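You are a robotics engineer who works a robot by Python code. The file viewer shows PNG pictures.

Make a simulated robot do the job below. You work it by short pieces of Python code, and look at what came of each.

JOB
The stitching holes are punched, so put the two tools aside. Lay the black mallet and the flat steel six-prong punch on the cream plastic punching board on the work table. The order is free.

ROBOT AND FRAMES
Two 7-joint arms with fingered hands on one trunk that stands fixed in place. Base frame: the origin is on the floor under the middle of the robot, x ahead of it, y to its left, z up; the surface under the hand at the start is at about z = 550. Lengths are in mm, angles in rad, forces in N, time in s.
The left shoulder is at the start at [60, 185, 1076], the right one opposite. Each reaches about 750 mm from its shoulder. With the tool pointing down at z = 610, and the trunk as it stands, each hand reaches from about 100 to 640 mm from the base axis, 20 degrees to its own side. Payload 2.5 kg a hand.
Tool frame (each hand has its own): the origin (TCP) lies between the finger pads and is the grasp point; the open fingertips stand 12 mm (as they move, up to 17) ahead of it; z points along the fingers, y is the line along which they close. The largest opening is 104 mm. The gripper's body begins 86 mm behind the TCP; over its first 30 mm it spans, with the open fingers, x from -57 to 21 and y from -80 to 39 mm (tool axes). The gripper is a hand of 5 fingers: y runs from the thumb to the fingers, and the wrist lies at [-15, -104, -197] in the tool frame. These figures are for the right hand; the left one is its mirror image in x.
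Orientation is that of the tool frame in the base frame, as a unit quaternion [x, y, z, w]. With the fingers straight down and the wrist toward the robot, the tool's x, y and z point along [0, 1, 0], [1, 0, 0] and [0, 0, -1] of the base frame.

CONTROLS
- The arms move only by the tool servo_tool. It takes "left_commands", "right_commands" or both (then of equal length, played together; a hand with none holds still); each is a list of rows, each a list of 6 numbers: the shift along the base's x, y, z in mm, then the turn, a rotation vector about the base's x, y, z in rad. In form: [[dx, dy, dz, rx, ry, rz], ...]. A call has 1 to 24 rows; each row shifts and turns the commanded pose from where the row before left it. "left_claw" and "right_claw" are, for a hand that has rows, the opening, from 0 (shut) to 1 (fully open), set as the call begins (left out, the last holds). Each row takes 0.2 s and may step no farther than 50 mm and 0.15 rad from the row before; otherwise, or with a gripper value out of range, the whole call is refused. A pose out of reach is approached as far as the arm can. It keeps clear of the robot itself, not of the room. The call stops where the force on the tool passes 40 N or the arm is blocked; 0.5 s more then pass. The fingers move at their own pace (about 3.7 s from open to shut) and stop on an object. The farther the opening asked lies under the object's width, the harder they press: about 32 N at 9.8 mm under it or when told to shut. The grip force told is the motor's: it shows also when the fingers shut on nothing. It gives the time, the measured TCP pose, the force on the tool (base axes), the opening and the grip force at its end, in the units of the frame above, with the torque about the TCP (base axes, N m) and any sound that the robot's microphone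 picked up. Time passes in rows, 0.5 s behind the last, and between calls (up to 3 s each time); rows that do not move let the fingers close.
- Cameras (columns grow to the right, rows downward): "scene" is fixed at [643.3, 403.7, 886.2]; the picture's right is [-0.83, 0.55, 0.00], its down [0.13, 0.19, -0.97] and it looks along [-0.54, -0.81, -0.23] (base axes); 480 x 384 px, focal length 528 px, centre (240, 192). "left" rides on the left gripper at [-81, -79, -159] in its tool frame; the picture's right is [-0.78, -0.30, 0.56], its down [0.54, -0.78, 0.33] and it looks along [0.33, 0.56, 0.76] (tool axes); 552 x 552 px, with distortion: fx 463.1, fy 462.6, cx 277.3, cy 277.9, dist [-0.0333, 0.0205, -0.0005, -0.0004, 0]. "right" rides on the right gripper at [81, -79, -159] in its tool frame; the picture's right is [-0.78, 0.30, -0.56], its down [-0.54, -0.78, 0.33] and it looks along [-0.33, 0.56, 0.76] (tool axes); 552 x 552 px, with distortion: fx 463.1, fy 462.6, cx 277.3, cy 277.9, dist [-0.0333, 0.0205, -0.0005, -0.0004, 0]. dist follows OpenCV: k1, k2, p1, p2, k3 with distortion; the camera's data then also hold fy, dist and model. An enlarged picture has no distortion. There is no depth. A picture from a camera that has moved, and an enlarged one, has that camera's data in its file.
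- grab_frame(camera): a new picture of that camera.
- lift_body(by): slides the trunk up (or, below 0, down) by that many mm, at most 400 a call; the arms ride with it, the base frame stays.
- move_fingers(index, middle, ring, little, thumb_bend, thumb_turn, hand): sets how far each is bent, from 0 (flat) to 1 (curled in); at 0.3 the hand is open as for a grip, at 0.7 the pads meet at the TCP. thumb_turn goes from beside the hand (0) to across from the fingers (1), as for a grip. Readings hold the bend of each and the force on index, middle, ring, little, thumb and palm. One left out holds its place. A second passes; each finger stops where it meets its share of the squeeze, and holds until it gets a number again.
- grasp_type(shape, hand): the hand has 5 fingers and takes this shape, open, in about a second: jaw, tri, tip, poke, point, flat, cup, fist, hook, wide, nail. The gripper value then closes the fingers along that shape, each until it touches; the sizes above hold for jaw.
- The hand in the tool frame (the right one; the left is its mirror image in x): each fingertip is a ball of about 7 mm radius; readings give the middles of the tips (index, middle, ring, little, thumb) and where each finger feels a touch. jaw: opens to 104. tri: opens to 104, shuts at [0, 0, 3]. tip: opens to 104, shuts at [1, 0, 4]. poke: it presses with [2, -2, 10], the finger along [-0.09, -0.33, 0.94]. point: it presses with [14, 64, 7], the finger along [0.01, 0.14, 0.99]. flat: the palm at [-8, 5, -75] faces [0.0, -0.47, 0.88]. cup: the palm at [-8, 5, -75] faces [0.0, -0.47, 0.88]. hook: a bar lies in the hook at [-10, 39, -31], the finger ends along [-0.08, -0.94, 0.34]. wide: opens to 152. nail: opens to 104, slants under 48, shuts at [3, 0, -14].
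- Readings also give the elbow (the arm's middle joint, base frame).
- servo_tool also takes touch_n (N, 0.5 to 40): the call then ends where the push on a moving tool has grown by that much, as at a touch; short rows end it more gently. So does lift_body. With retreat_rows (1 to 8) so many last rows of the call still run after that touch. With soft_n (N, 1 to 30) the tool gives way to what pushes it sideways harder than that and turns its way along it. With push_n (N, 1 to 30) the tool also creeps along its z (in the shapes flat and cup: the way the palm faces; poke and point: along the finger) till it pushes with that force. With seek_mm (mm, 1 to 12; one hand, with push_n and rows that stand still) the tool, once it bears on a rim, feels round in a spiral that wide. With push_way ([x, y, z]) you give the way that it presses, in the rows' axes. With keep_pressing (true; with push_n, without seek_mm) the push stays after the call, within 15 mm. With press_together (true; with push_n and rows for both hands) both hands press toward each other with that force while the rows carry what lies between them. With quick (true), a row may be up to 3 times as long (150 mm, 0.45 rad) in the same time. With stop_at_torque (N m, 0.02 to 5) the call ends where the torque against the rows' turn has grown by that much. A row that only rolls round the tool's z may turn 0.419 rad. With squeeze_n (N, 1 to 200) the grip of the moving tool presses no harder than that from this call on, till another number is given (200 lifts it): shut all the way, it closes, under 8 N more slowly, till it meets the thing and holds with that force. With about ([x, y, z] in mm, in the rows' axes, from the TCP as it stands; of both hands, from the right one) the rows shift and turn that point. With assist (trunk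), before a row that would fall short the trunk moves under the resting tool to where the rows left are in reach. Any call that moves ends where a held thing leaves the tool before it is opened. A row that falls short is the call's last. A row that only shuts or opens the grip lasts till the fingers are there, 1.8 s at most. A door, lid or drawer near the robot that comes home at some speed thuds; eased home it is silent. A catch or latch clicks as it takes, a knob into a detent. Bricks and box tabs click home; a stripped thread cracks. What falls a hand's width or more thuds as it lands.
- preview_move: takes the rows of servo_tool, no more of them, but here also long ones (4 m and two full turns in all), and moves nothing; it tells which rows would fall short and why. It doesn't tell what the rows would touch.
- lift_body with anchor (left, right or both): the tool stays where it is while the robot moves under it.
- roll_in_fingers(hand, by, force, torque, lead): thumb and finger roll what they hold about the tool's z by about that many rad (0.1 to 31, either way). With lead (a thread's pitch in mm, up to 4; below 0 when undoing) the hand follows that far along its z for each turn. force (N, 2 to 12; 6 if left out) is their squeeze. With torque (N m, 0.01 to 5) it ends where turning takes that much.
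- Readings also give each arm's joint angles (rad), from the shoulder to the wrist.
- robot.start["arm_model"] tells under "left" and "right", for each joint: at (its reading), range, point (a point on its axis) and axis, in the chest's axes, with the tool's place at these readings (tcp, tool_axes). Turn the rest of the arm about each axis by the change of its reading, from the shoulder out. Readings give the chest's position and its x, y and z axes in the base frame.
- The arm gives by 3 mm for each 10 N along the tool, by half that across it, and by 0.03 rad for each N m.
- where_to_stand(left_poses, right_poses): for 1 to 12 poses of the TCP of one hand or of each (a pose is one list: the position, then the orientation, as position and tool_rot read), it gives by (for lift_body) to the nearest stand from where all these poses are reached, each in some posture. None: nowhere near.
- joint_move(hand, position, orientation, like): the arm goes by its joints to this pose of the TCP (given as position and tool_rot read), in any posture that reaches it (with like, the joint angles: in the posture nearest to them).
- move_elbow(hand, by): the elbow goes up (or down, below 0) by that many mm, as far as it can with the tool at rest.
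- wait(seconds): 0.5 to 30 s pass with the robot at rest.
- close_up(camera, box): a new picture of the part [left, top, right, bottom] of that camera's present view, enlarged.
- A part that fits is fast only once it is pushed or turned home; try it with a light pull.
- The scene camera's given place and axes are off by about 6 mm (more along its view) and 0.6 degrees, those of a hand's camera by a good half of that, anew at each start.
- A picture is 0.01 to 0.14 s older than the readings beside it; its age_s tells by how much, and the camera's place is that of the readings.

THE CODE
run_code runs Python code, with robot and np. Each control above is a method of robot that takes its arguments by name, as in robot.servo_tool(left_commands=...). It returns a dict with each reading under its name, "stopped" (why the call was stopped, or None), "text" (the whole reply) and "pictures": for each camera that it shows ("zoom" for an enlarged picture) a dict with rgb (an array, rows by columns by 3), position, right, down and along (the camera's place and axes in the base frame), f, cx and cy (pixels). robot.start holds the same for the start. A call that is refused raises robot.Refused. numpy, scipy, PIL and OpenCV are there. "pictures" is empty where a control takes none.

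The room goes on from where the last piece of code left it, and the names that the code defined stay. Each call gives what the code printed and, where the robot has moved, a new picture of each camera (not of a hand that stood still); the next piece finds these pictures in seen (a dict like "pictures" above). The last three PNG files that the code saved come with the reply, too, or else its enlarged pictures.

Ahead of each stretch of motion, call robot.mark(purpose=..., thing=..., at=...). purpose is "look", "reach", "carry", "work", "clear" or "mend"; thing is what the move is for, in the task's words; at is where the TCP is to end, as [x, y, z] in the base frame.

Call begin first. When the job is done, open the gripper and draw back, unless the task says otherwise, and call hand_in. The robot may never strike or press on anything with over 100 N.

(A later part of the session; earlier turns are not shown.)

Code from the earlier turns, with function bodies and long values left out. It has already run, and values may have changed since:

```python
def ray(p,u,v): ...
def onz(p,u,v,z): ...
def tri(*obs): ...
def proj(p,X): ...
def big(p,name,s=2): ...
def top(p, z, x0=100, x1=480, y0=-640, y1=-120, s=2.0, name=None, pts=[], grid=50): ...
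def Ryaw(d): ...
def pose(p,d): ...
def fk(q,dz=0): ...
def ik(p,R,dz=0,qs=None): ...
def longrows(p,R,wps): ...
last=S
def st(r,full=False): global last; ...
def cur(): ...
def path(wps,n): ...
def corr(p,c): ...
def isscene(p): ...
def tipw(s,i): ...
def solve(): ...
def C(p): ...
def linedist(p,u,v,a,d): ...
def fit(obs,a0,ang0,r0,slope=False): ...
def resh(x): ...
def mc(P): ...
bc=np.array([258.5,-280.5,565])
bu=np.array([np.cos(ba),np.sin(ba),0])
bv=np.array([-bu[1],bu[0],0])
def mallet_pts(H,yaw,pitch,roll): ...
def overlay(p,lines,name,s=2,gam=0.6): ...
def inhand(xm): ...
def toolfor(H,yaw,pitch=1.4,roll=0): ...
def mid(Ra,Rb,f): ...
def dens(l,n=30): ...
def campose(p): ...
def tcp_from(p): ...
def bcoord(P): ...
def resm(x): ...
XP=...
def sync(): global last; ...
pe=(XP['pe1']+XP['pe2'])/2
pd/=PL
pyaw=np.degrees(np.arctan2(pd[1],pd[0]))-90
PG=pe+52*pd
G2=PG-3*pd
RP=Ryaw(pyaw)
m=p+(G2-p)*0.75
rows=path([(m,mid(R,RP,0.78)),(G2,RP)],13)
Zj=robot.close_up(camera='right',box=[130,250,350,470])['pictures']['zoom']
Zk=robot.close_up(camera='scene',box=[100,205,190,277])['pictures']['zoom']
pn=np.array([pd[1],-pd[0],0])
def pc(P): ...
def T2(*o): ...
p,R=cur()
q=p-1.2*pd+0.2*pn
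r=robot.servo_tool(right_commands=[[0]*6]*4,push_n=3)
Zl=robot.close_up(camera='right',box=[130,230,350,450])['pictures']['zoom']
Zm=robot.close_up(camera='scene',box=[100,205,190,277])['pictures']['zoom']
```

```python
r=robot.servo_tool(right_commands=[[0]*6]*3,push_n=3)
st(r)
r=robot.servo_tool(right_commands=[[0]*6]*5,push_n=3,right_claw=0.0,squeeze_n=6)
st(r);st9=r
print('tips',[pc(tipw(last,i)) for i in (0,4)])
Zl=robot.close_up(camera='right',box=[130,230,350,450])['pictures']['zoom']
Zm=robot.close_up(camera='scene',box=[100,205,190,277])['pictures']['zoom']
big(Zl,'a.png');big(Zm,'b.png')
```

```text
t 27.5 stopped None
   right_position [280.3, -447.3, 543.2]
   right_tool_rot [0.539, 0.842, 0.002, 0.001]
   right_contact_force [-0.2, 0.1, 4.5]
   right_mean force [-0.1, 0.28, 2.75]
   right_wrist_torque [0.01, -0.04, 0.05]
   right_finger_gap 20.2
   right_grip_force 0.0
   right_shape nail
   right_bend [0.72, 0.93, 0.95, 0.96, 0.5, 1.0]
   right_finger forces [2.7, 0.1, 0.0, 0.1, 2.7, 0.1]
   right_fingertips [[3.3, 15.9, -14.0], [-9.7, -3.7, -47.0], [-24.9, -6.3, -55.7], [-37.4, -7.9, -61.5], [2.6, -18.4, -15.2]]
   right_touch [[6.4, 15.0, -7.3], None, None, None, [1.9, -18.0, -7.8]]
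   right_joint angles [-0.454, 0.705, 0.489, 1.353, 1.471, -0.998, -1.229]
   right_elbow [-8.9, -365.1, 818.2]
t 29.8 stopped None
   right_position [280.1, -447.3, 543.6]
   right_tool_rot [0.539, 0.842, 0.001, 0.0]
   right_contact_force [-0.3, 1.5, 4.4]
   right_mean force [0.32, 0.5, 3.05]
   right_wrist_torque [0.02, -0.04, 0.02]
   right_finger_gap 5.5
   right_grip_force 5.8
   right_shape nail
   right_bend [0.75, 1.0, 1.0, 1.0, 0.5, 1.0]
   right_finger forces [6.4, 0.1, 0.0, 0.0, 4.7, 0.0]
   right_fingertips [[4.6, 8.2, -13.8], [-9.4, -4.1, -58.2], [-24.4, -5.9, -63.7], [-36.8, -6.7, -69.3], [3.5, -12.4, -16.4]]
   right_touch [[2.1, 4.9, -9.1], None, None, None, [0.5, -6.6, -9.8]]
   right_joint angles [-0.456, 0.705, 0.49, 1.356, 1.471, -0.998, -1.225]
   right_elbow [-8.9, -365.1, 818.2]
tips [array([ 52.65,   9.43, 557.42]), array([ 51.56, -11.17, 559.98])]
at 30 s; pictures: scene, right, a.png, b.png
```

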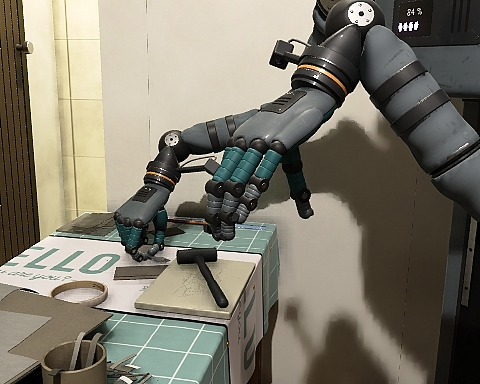

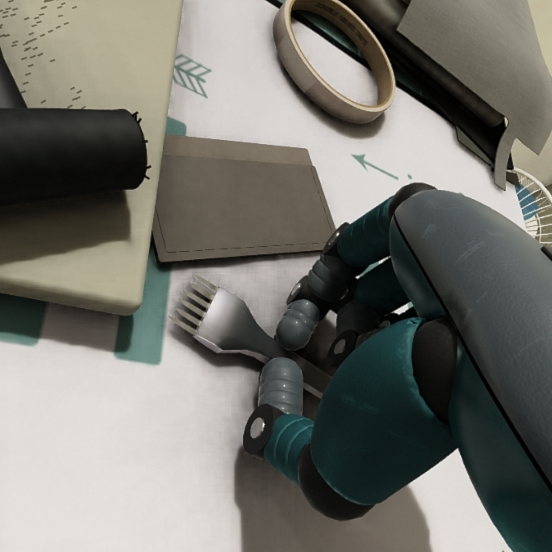

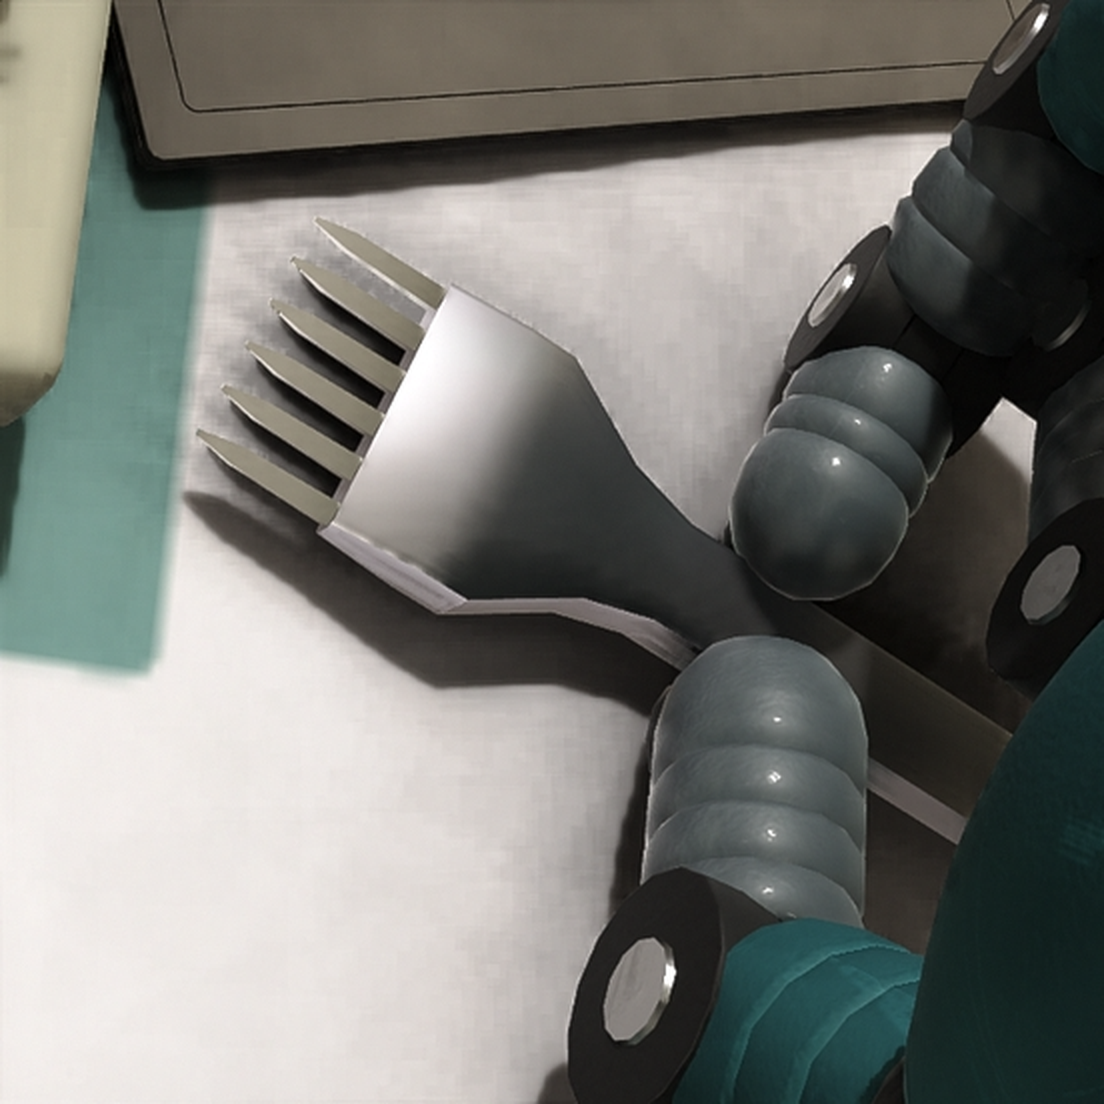

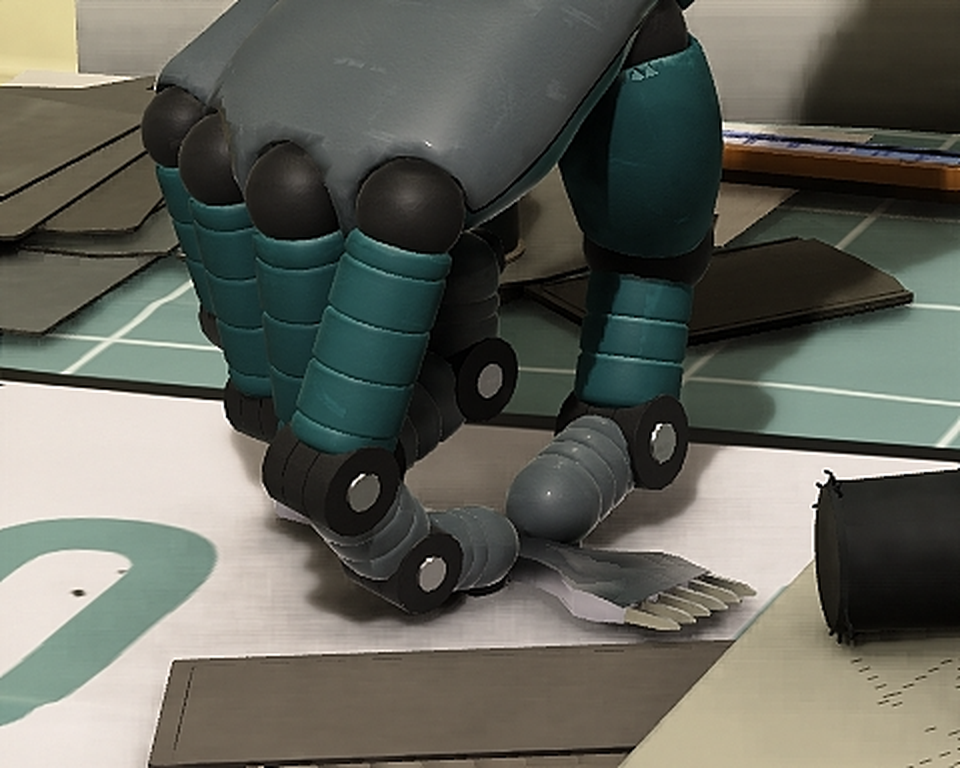

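```python
PT2=bc+41*bu-41*bv
robot.mark(purpose='carry',thing='steel six-prong punch',at=[float(PT2[0].round()),float(PT2[1].round()),559.0])
r=robot.servo_tool(right_commands=[[0,0,4,0,0,0]]+[[0,0,8,0,0,0]]*3)
st(r);st10=r
Zl=robot.close_up(camera='right',box=[130,230,350,450])['pictures']['zoom']
Zm=robot.close_up(camera='scene',box=[100,205,190,277])['pictures']['zoom']
big(Zl,'a.png');big(Zm,'b.png')
```

```text
t 31.1 stopped None
   right_position [280.7, -446.8, 570.1]
   right_tool_rot [0.539, 0.842, 0.0, 0.001]
   right_contact_force [0.0, -0.2, -1.4]
   right_wrist_torque [-0.01, -0.02, 0.03]
   right_finger_gap 4.4
   right_grip_force 6.1
   right_shape nail
   right_bend [0.76, 1.0, 1.0, 1.0, 0.5, 1.0]
   right_finger forces [4.3, 0.0, 0.1, 0.1, 4.6, 0.1]
   right_fingertips [[4.1, 7.2, -15.0], [-9.5, -3.4, -58.8], [-25.1, -4.6, -65.4], [-37.9, -6.1, -71.3], [3.3, -12.1, -15.1]]
   right_touch [[0.7, 1.0, -9.7], None, None, None, [-1.2, -6.4, -8.1]]
   right_joint angles [-0.524, 0.731, 0.55, 1.466, 1.468, -1.028, -1.136]
   right_elbow [-23.2, -373.5, 832.7]
at 31 s; pictures: scene, right, a.png, b.png
```

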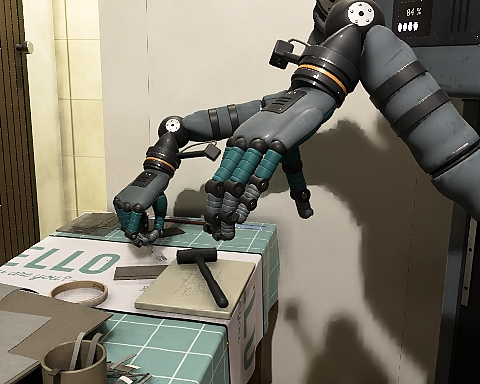

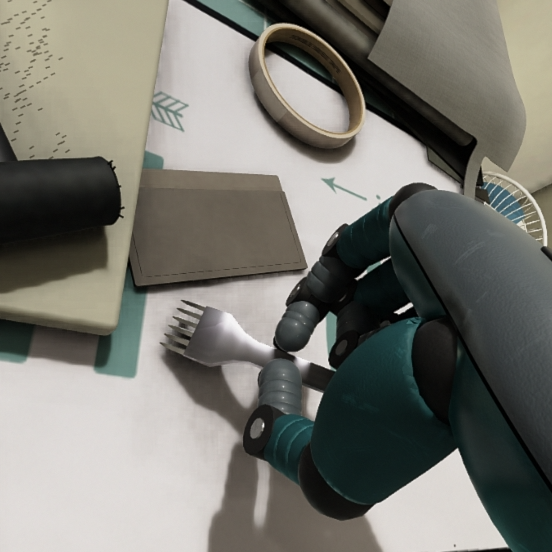

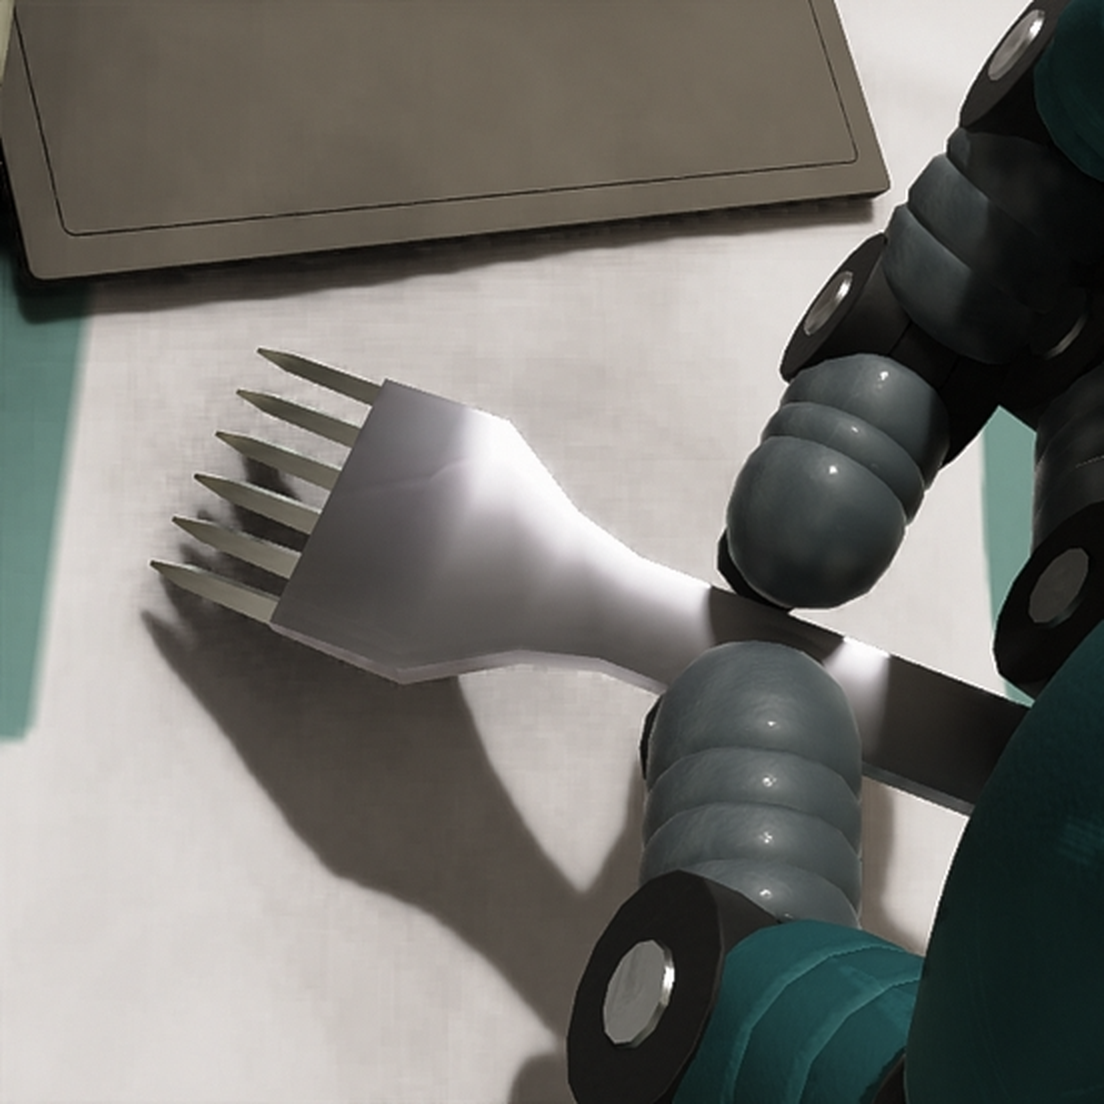

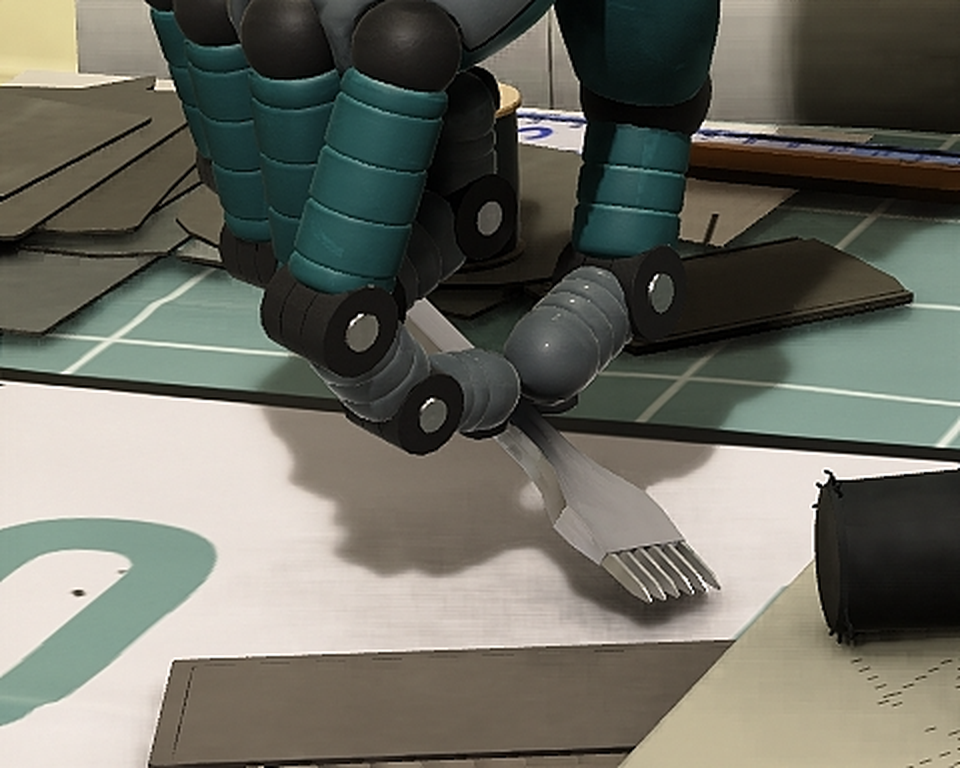

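```python
Q={}
for nm,o in {'pr1':[(Zl,258,350),(Zm,650,602)],'pr6':[(Zl,150,565),(Zm,720,589)],'pb1':[(Zl,386,379),(Zm,608,553)],'pb6':[(Zl,272,621),(Zm,682,541)],'sh1':[(Zl,509,420),(Zm,567,506)],'sh6':[(Zl,405,669),(Zm,645,494)]}.items():
    X,e=T2(*o);Q[nm]=X;print(nm,pc(X),e)
sync();print('tips',[pc(tipw(last,i)) for i in (0,4)],cur()[0])
Zn=robot.close_up(camera='scene',box=[120,215,180,263])['pictures']['zoom']
overlay(Zn,[],'a.png',gam=0.55)
```

```text
pr1 [ 91.2    9.49 556.99] [0.19 0.19]
pr6 [ 90.26  -9.45 553.21] [0.21 0.21]
pb1 [ 82.42   9.66 563.76] [0.04 0.04]
pb6 [ 81.06 -10.92 559.3 ] [0.25 0.25]
sh1 [ 73.44   9.12 569.87] [0.13 0.13]
sh6 [ 72.05 -11.79 565.68] [0.1 0.1]
tips [array([ 51.9 ,   7.16, 585.47]), array([ 51.17, -12.14, 585.52])] [ 279.04 -448.03  570.44]
at 31 s; pictures: a.png
```

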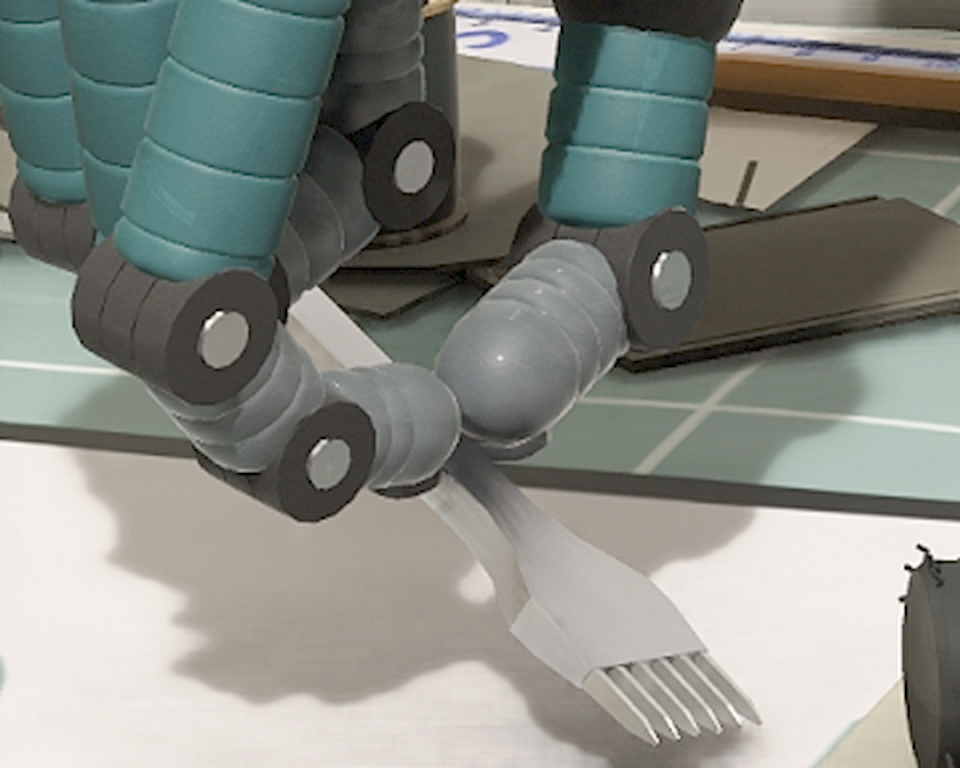

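```python
r=robot.servo_tool(right_commands=[[0,0,0,0,0,0],[0,0,2,0,0,0],[0,0,4,0,0,0],[0,0,6,0,0,0],[0,0,6,0,0,0],[0,0,4,0,0,0]],squeeze_n=9)
st(r);st11=r
Zl=robot.close_up(camera='right',box=[130,230,350,450])['pictures']['zoom']
Zm=robot.close_up(camera='scene',box=[100,195,190,267])['pictures']['zoom']
big(Zl,'a.png');big(Zm,'b.png')
```

```text
t 32.7 stopped None
   right_position [279.4, -447.2, 592.0]
   right_tool_rot [0.539, 0.842, 0.001, 0.0]
   right_contact_force [-0.1, 0.0, -1.3]
   right_wrist_torque [0.0, -0.01, -0.01]
   right_finger_gap 3.1
   right_grip_force 8.9
   right_shape nail
   right_bend [0.75, 1.0, 1.0, 1.0, 0.5, 1.0]
   right_finger forces [8.0, 0.0, 0.0, 0.0, 8.1, 0.0]
   right_fingertips [[3.8, 7.4, -14.3], [-9.5, -3.4, -58.8], [-25.1, -4.6, -65.4], [-37.9, -6.1, -71.3], [1.7, -12.1, -15.3]]
   right_touch [[-0.8, 1.5, -8.2], None, None, None, [-1.0, -7.5, -6.5]]
   right_joint angles [-0.572, 0.75, 0.604, 1.541, 1.47, -1.058, -1.073]
   right_elbow [-30.1, -377.5, 838.8]
at 33 s; pictures: scene, right, a.png, b.png
```

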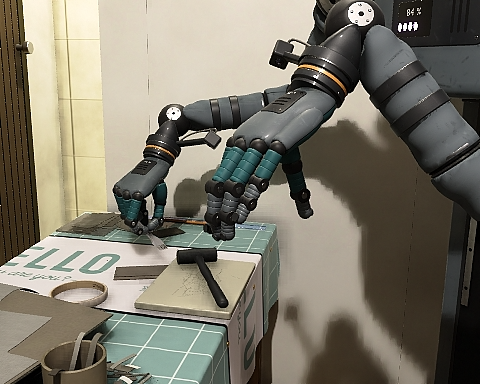

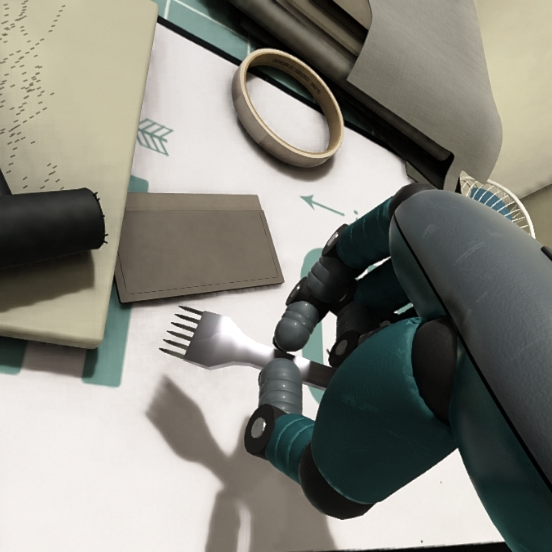

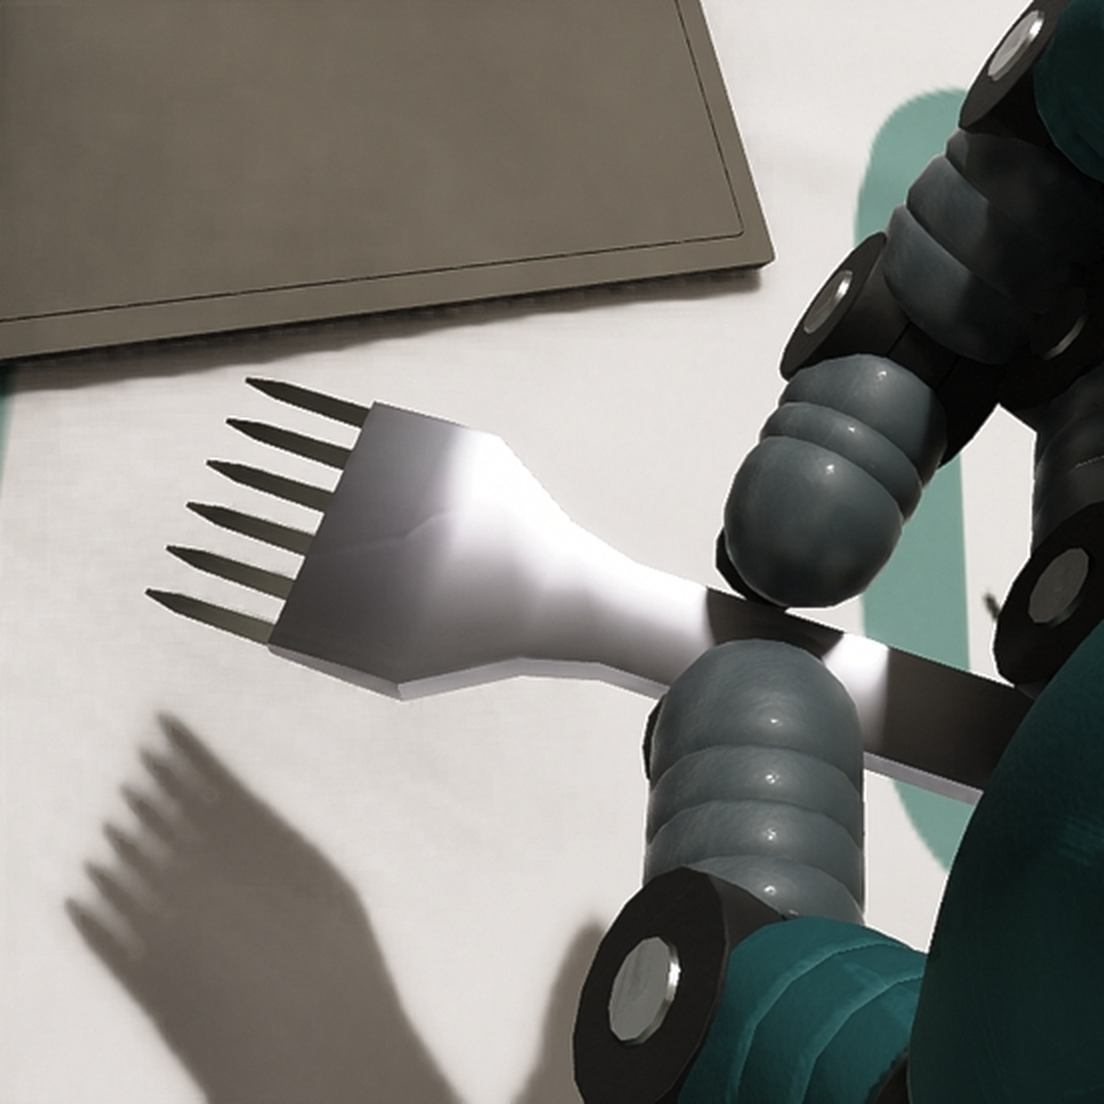

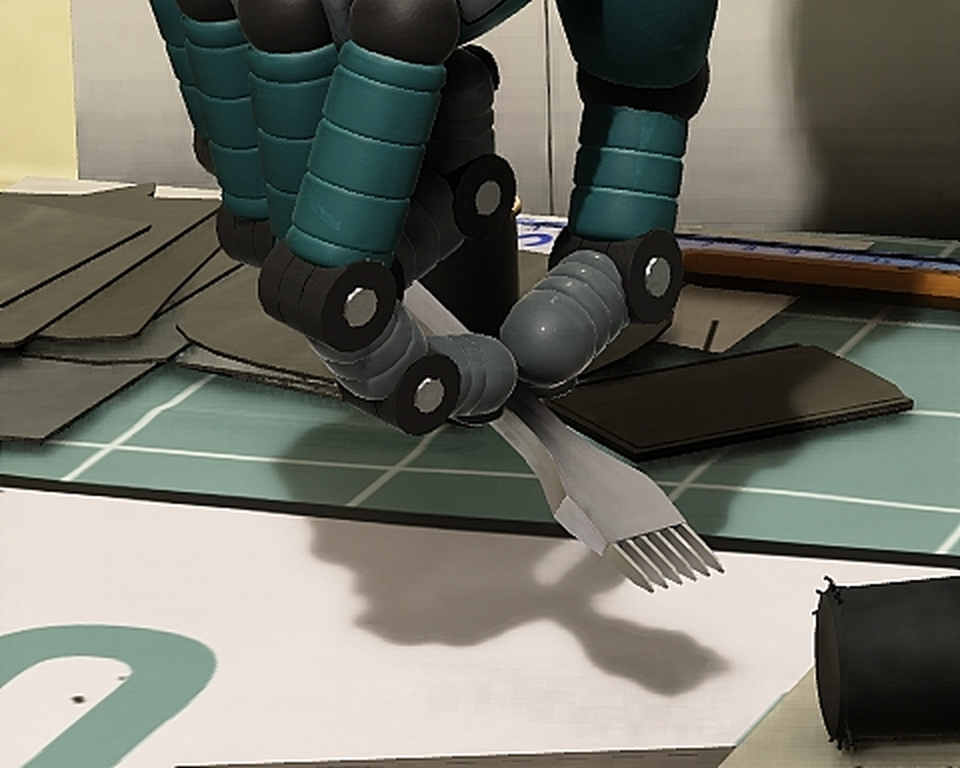

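```python
sync();p,R=cur()
for nm,o in {'pr1':[(Zl,246,380),(Zm,652,591)],'pr6':[(Zl,146,592),(Zm,724,572)],'sh1':[(Zl,500,436),(Zm,567,496)],'sh6':[(Zl,397,684),(Zm,646,477)]}.items():
    X,e=T2(*o);Q[nm]=R.inv().apply(X-p);print(nm,pc(X),e,'tool',Q[nm])
RF=Ryaw(44.7+14-90)
TF=PT2-RF.apply([1.5,-2.5,0]);TF[2]=558.7
H2=TF+RF.apply([6,0,0]);H2[2]=596
m1=p+(H2-p)*0.2+[6,0,0];m1[2]=613
m2=p+(H2-p)*0.7+[6,0,0];m2[2]=611
rows=path([(m1,mid(R,RF,0.2)),(m2,mid(R,RF,0.72)),(H2,RF)],15)
print(TF,H2,robot.preview_move(right_commands=rows)['text'])
r=robot.servo_tool(right_commands=rows)
st(r);st12=r
Zl=robot.close_up(camera='right',box=[130,230,350,450])['pictures']['zoom']
Zm=robot.close_up(camera='scene',box=[118,215,258,327])['pictures']['zoom']
big(Zl,'a.png');big(Zm,'b.png')
```

```text
pr1 [ 90.28   8.04 576.84] [0.3 0.3] tool [42.95  7.39 16.13]
pr6 [ 89.35 -11.05 574.49] [0.5 0.5] tool [ 41.99 -11.7   18.45]
sh1 [ 72.9    8.7  590.13] [0.52 0.52] tool [25.62  8.09  2.77]
sh6 [ 71.66 -12.57 587.35] [0.49 0.49] tool [ 24.35 -13.18   5.52]
[ 317.84 -283.38  558.7 ] [ 320.96 -278.26  596.  ] every row is in reach
right fingertips at the last pose, as now bent (base frame): [[330.0, -278.0, 609.0], [315.0, -283.0, 654.0], [305.0, -296.0, 660.0], [297.0, -306.0, 666.0], [312.0, -269.0, 610.0]]
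t 36.0 stopped None
   right_position [321.5, -277.0, 594.0]
   right_tool_rot [0.872, 0.489, -0.005, -0.001]
   right_contact_force [0.3, 0.0, -0.8]
   right_wrist_torque [0.0, -0.02, 0.0]
   right_finger_gap 3.1
   right_grip_force 9.1
   right_shape nail
   right_bend [0.75, 1.0, 1.0, 1.0, 0.5, 1.0]
   right_finger forces [7.9, 0.1, 0.1, 0.0, 8.2, 0.0]
   right_fingertips [[3.8, 7.4, -14.3], [-9.5, -3.4, -58.8], [-25.1, -4.6, -65.4], [-37.9, -6.1, -71.3], [3.3, -12.2, -15.1]]
   right_touch [[-0.5, 2.3, -8.0], None, None, None, [-0.6, -7.0, -7.2]]
   right_joint angles [-0.41, 0.178, 0.105, 2.199, -0.14, -1.255, 0.583]
   right_elbow [-26.5, -236.7, 756.0]
at 36 s; pictures: scene, right, a.png, b.png
```

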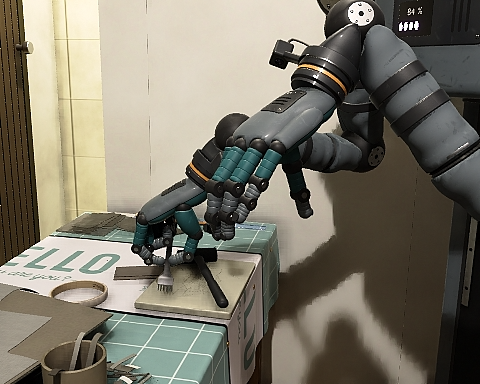

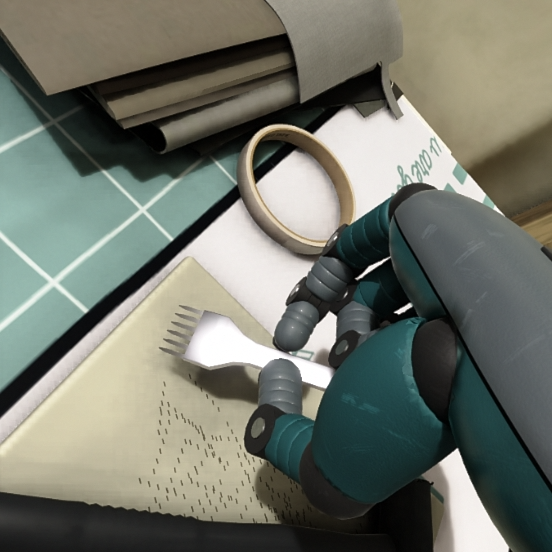

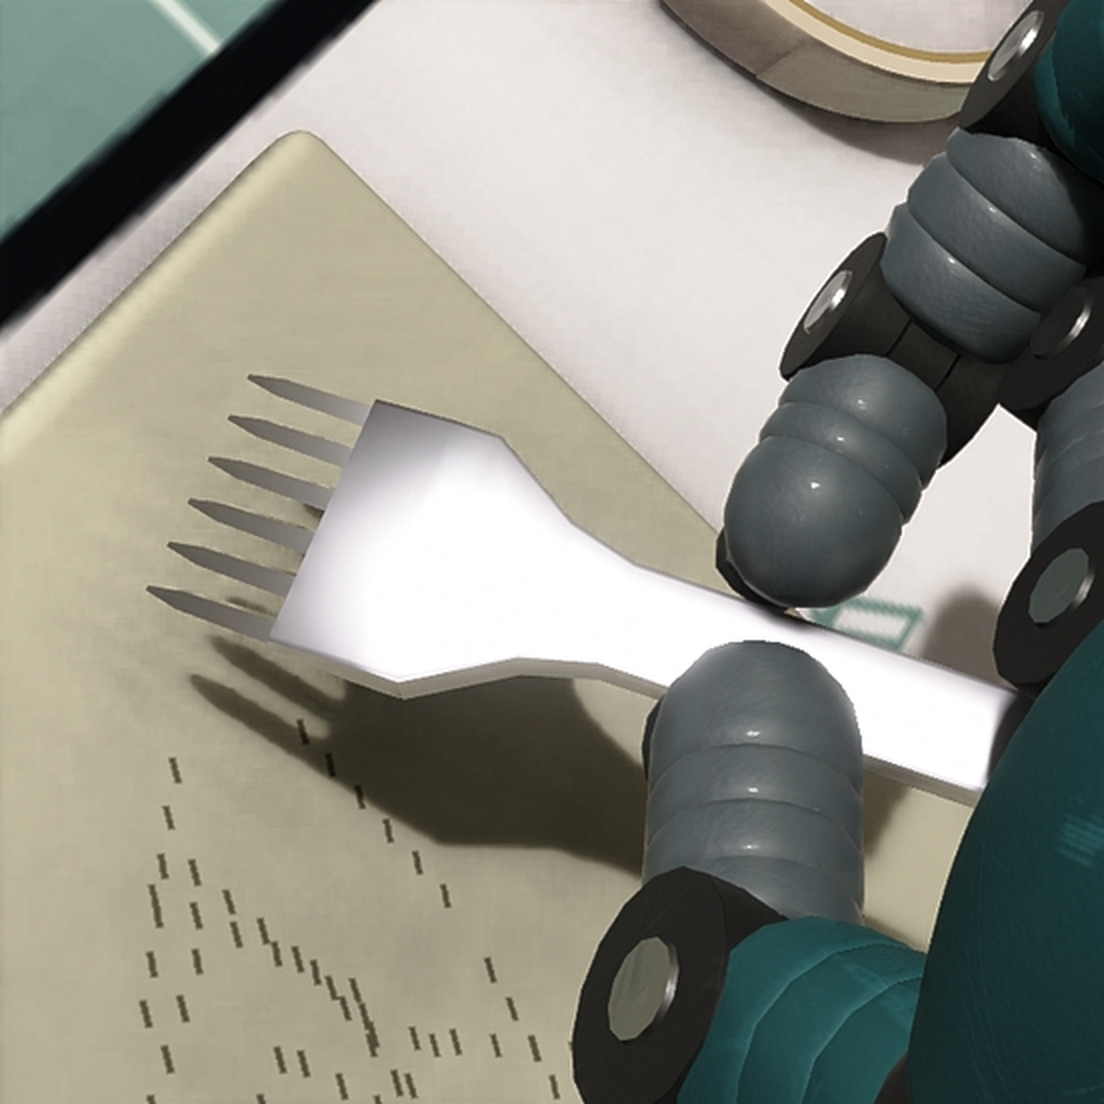

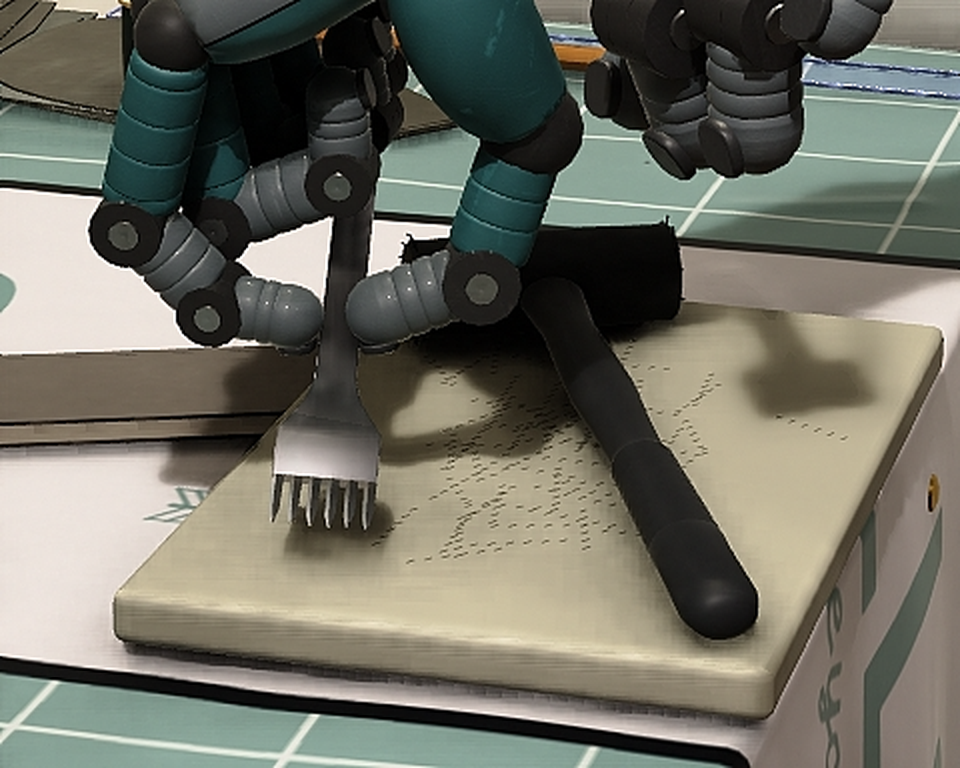

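```python
sync();p,R=cur();print(p)
for nm,o in {'pr1':[(Zl,248,376),(Zm,273,522)],'pr6':[(Zl,147,588),(Zm,366,531)],'thumbkn':[(Zl,643,987),(Zm,481,288)]}.items():
    X,e=T2(*o);print(nm,bcoord(X),e,R.inv().apply(X-p))
FF=seen['right']
for u,v in [(10,495),(150,516),(300,530)]: print('handle edge',bcoord(onz(C(FF),u,v,577)))
for nm,t in {'prong':[49,-12,0],'prong2':[49,8,0],'end':[-48,2,0],'thumb back':[3,-47,0]}.items(): print(nm,bcoord(TF+RF.apply(t)))
```

```text
[ 321.05 -275.87  595.36]
pr1 [ 91.15 -37.46 580.43] [0.08 0.08] [42.98  7.42 14.75]
pr6 [ 85.53 -19.46 577.96] [0.09 0.09] [ 41.87 -11.38  17.35]
thumbkn [ 50.26  -5.56 619.4 ] [0.14 0.14] [ 10.88 -33.66 -23.84]
handle edge [ 89.7   47.07 577.  ]
handle edge [ 48.78  27.37 577.  ]
handle edge [ -8.33  -3.23 577.  ]
prong [ 84.79 -20.29 558.7 ]
prong2 [ 89.63 -39.7  558.7 ]
end [ -5.94 -57.34 558.7 ]
thumb back [ 31.69   2.54 558.7 ]
at 36 s; pictures: none, as the robot has not moved
```

```python
TF2=TF-4*bu+1.0*bv;TF2[2]=558.0
def wp(b,z):
    q=TF2+RF.apply([b,0,0]);q[2]=z;return (q,RF)
r=robot.servo_tool(right_commands=path([wp(7,585),wp(2,572),wp(0,558)],11),touch_n=2.5)
st(r);st13=r
Zl=robot.close_up(camera='right',box=[130,230,350,450])['pictures']['zoom']
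Zm=robot.close_up(camera='scene',box=[120,235,230,323])['pictures']['zoom']
big(Zl,'a.png');big(Zm,'b.png')
```

```text
t 38.9 stopped stopped in row 11 (right hand): the force on the tool changed by as much as was asked; the commanded pose now lies on the row's line, as far along as the tool got
   right_position [314.7, -287.6, 559.3]
   right_tool_rot [0.872, 0.489, -0.004, 0.001]
   right_contact_force [0.3, 0.2, -0.8]
   right_wrist_torque [0.02, -0.02, -0.01]
   right_finger_gap 3.4
   right_grip_force 9.2
   right_shape nail
   right_bend [0.75, 1.0, 1.0, 1.0, 0.5, 1.0]
   right_finger forces [8.6, 0.0, 0.0, 0.0, 9.1, 0.0]
   right_fingertips [[4.2, 6.3, -13.4], [-9.5, -3.4, -58.8], [-25.1, -4.6, -65.4], [-37.9, -6.1, -71.3], [3.3, -12.2, -15.1]]
   right_touch [[-0.7, 1.8, -7.7], None, None, None, [-0.9, -6.3, -8.4]]
   right_joint angles [-0.461, 0.236, 0.082, 2.082, -0.145, -1.101, 0.674]
   right_elbow [-40.5, -249.6, 759.9]
at 39 s; pictures: scene, right, a.png, b.png
```

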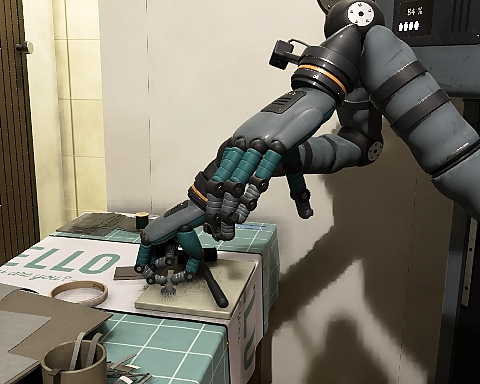

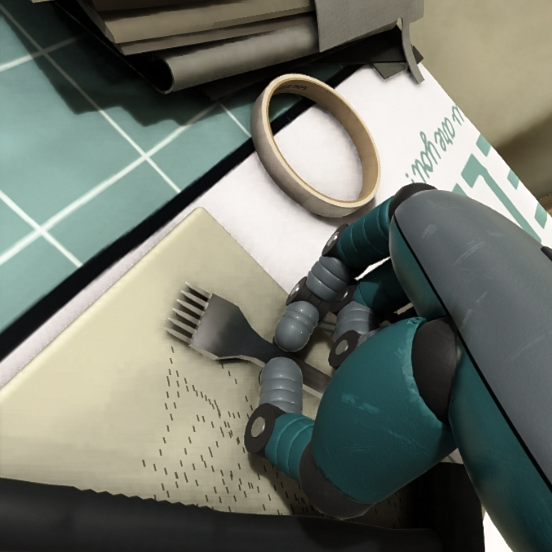

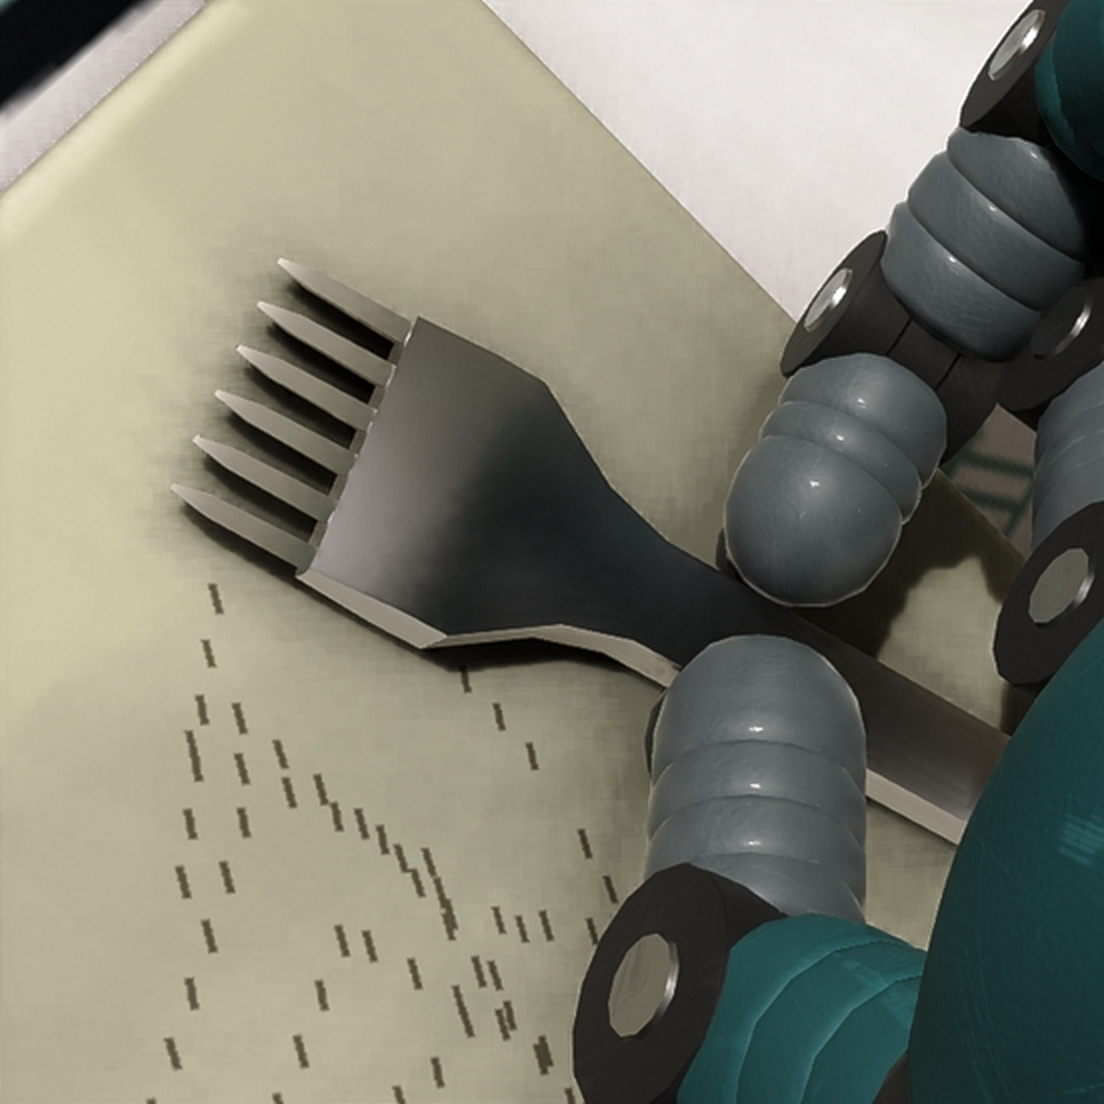

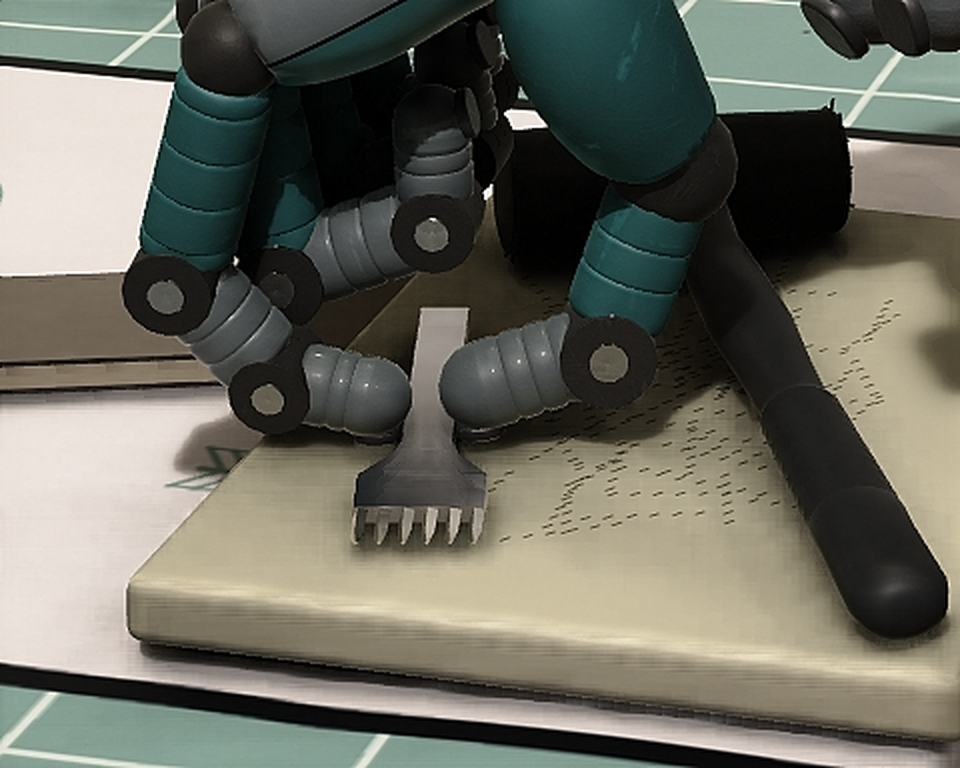

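```python
sync();p,R=cur()
END=np.array([300,-400,730.])
robot.mark(purpose='clear',thing='steel six-prong punch',at=list(map(float,END)))
print(robot.preview_move(right_commands=longrows(p,R,[(p+[0,0,45],R),(END,Ryaw(-5))]))['text'])
r=robot.servo_tool(right_commands=[[0]*6]*3+[[0,0,1,0,0,0],[0,0,3,0,0,0],[0,0,8,0,0,0],[0,0,14,0,0,0],[0,0,19,0,0,0]],right_claw=0.18)
st(r)
if r['stopped'] is None and max(r['right_finger forces'])<0.5:
    p,R=cur()
    r=robot.servo_tool(right_commands=path([(p+[-1,-10,35],mid(R,Ryaw(-5),0.1)),(END,Ryaw(-5))],13),right_claw=1.0)
    st(r)
Zo=robot.close_up(camera='scene',box=[128,225,268,337])['pictures']['zoom']
Zp=robot.close_up(camera='scene',box=[70,190,290,340])['pictures']['zoom']
big(Zo,'a.png');big(Zp,'b.png')
```

```text
every row is in reach
right fingertips at the last pose, as now bent (base frame): [[311.0, -396.0, 742.0], [299.0, -408.0, 788.0], [297.0, -424.0, 794.0], [294.0, -436.0, 800.0], [292.0, -395.0, 744.0]]
t 41.9 stopped None
   right_position [313.9, -286.6, 602.9]
   right_tool_rot [0.872, 0.489, -0.004, 0.002]
   right_contact_force [0.6, 0.3, -0.1]
   right_wrist_torque [-0.02, -0.01, -0.04]
   right_finger_gap 18.4
   right_grip_force 0.0
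   right_shape nail
   right_bend [0.72, 0.93, 0.95, 0.96, 0.5, 1.0]
   right_finger forces [0.0, 0.0, 0.0, 0.0, 0.1, 0.0]
   right_fingertips [[3.3, 17.6, -11.8], [-9.4, -4.3, -46.6], [-25.2, -6.4, -56.3], [-36.7, -8.0, -61.7], [3.0, -17.3, -14.6]]
   right_joint angles [-0.452, 0.26, 0.113, 2.244, -0.093, -1.271, 0.637]
   right_elbow [-38.3, -256.0, 764.7]
t 44.9 stopped None
   right_position [300.6, -399.5, 732.8]
   right_tool_rot [0.738, 0.675, 0.005, -0.001]
   right_contact_force [0.2, -0.4, 0.6]
   right_wrist_torque [0.02, -0.02, 0.0]
   right_finger_gap 101.5
   right_grip_force 0.1
   right_shape nail
   right_bend [0.3, 0.93, 0.95, 0.96, 0.32, 0.99]
   right_finger forces [0.0, 0.0, 0.0, 0.1, 0.0, 0.0]
   right_fingertips [[-0.1, 57.8, 2.0], [-9.4, -4.3, -46.6], [-25.2, -6.4, -56.3], [-36.7, -8.0, -61.7], [0.3, -60.0, 1.6]]
   right_joint angles [-0.574, 0.672, 0.857, 2.224, 1.0, -1.363, -0.01]
   right_elbow [-38.7, -364.0, 829.9]
at 45 s; pictures: scene, right, a.png, b.png
```

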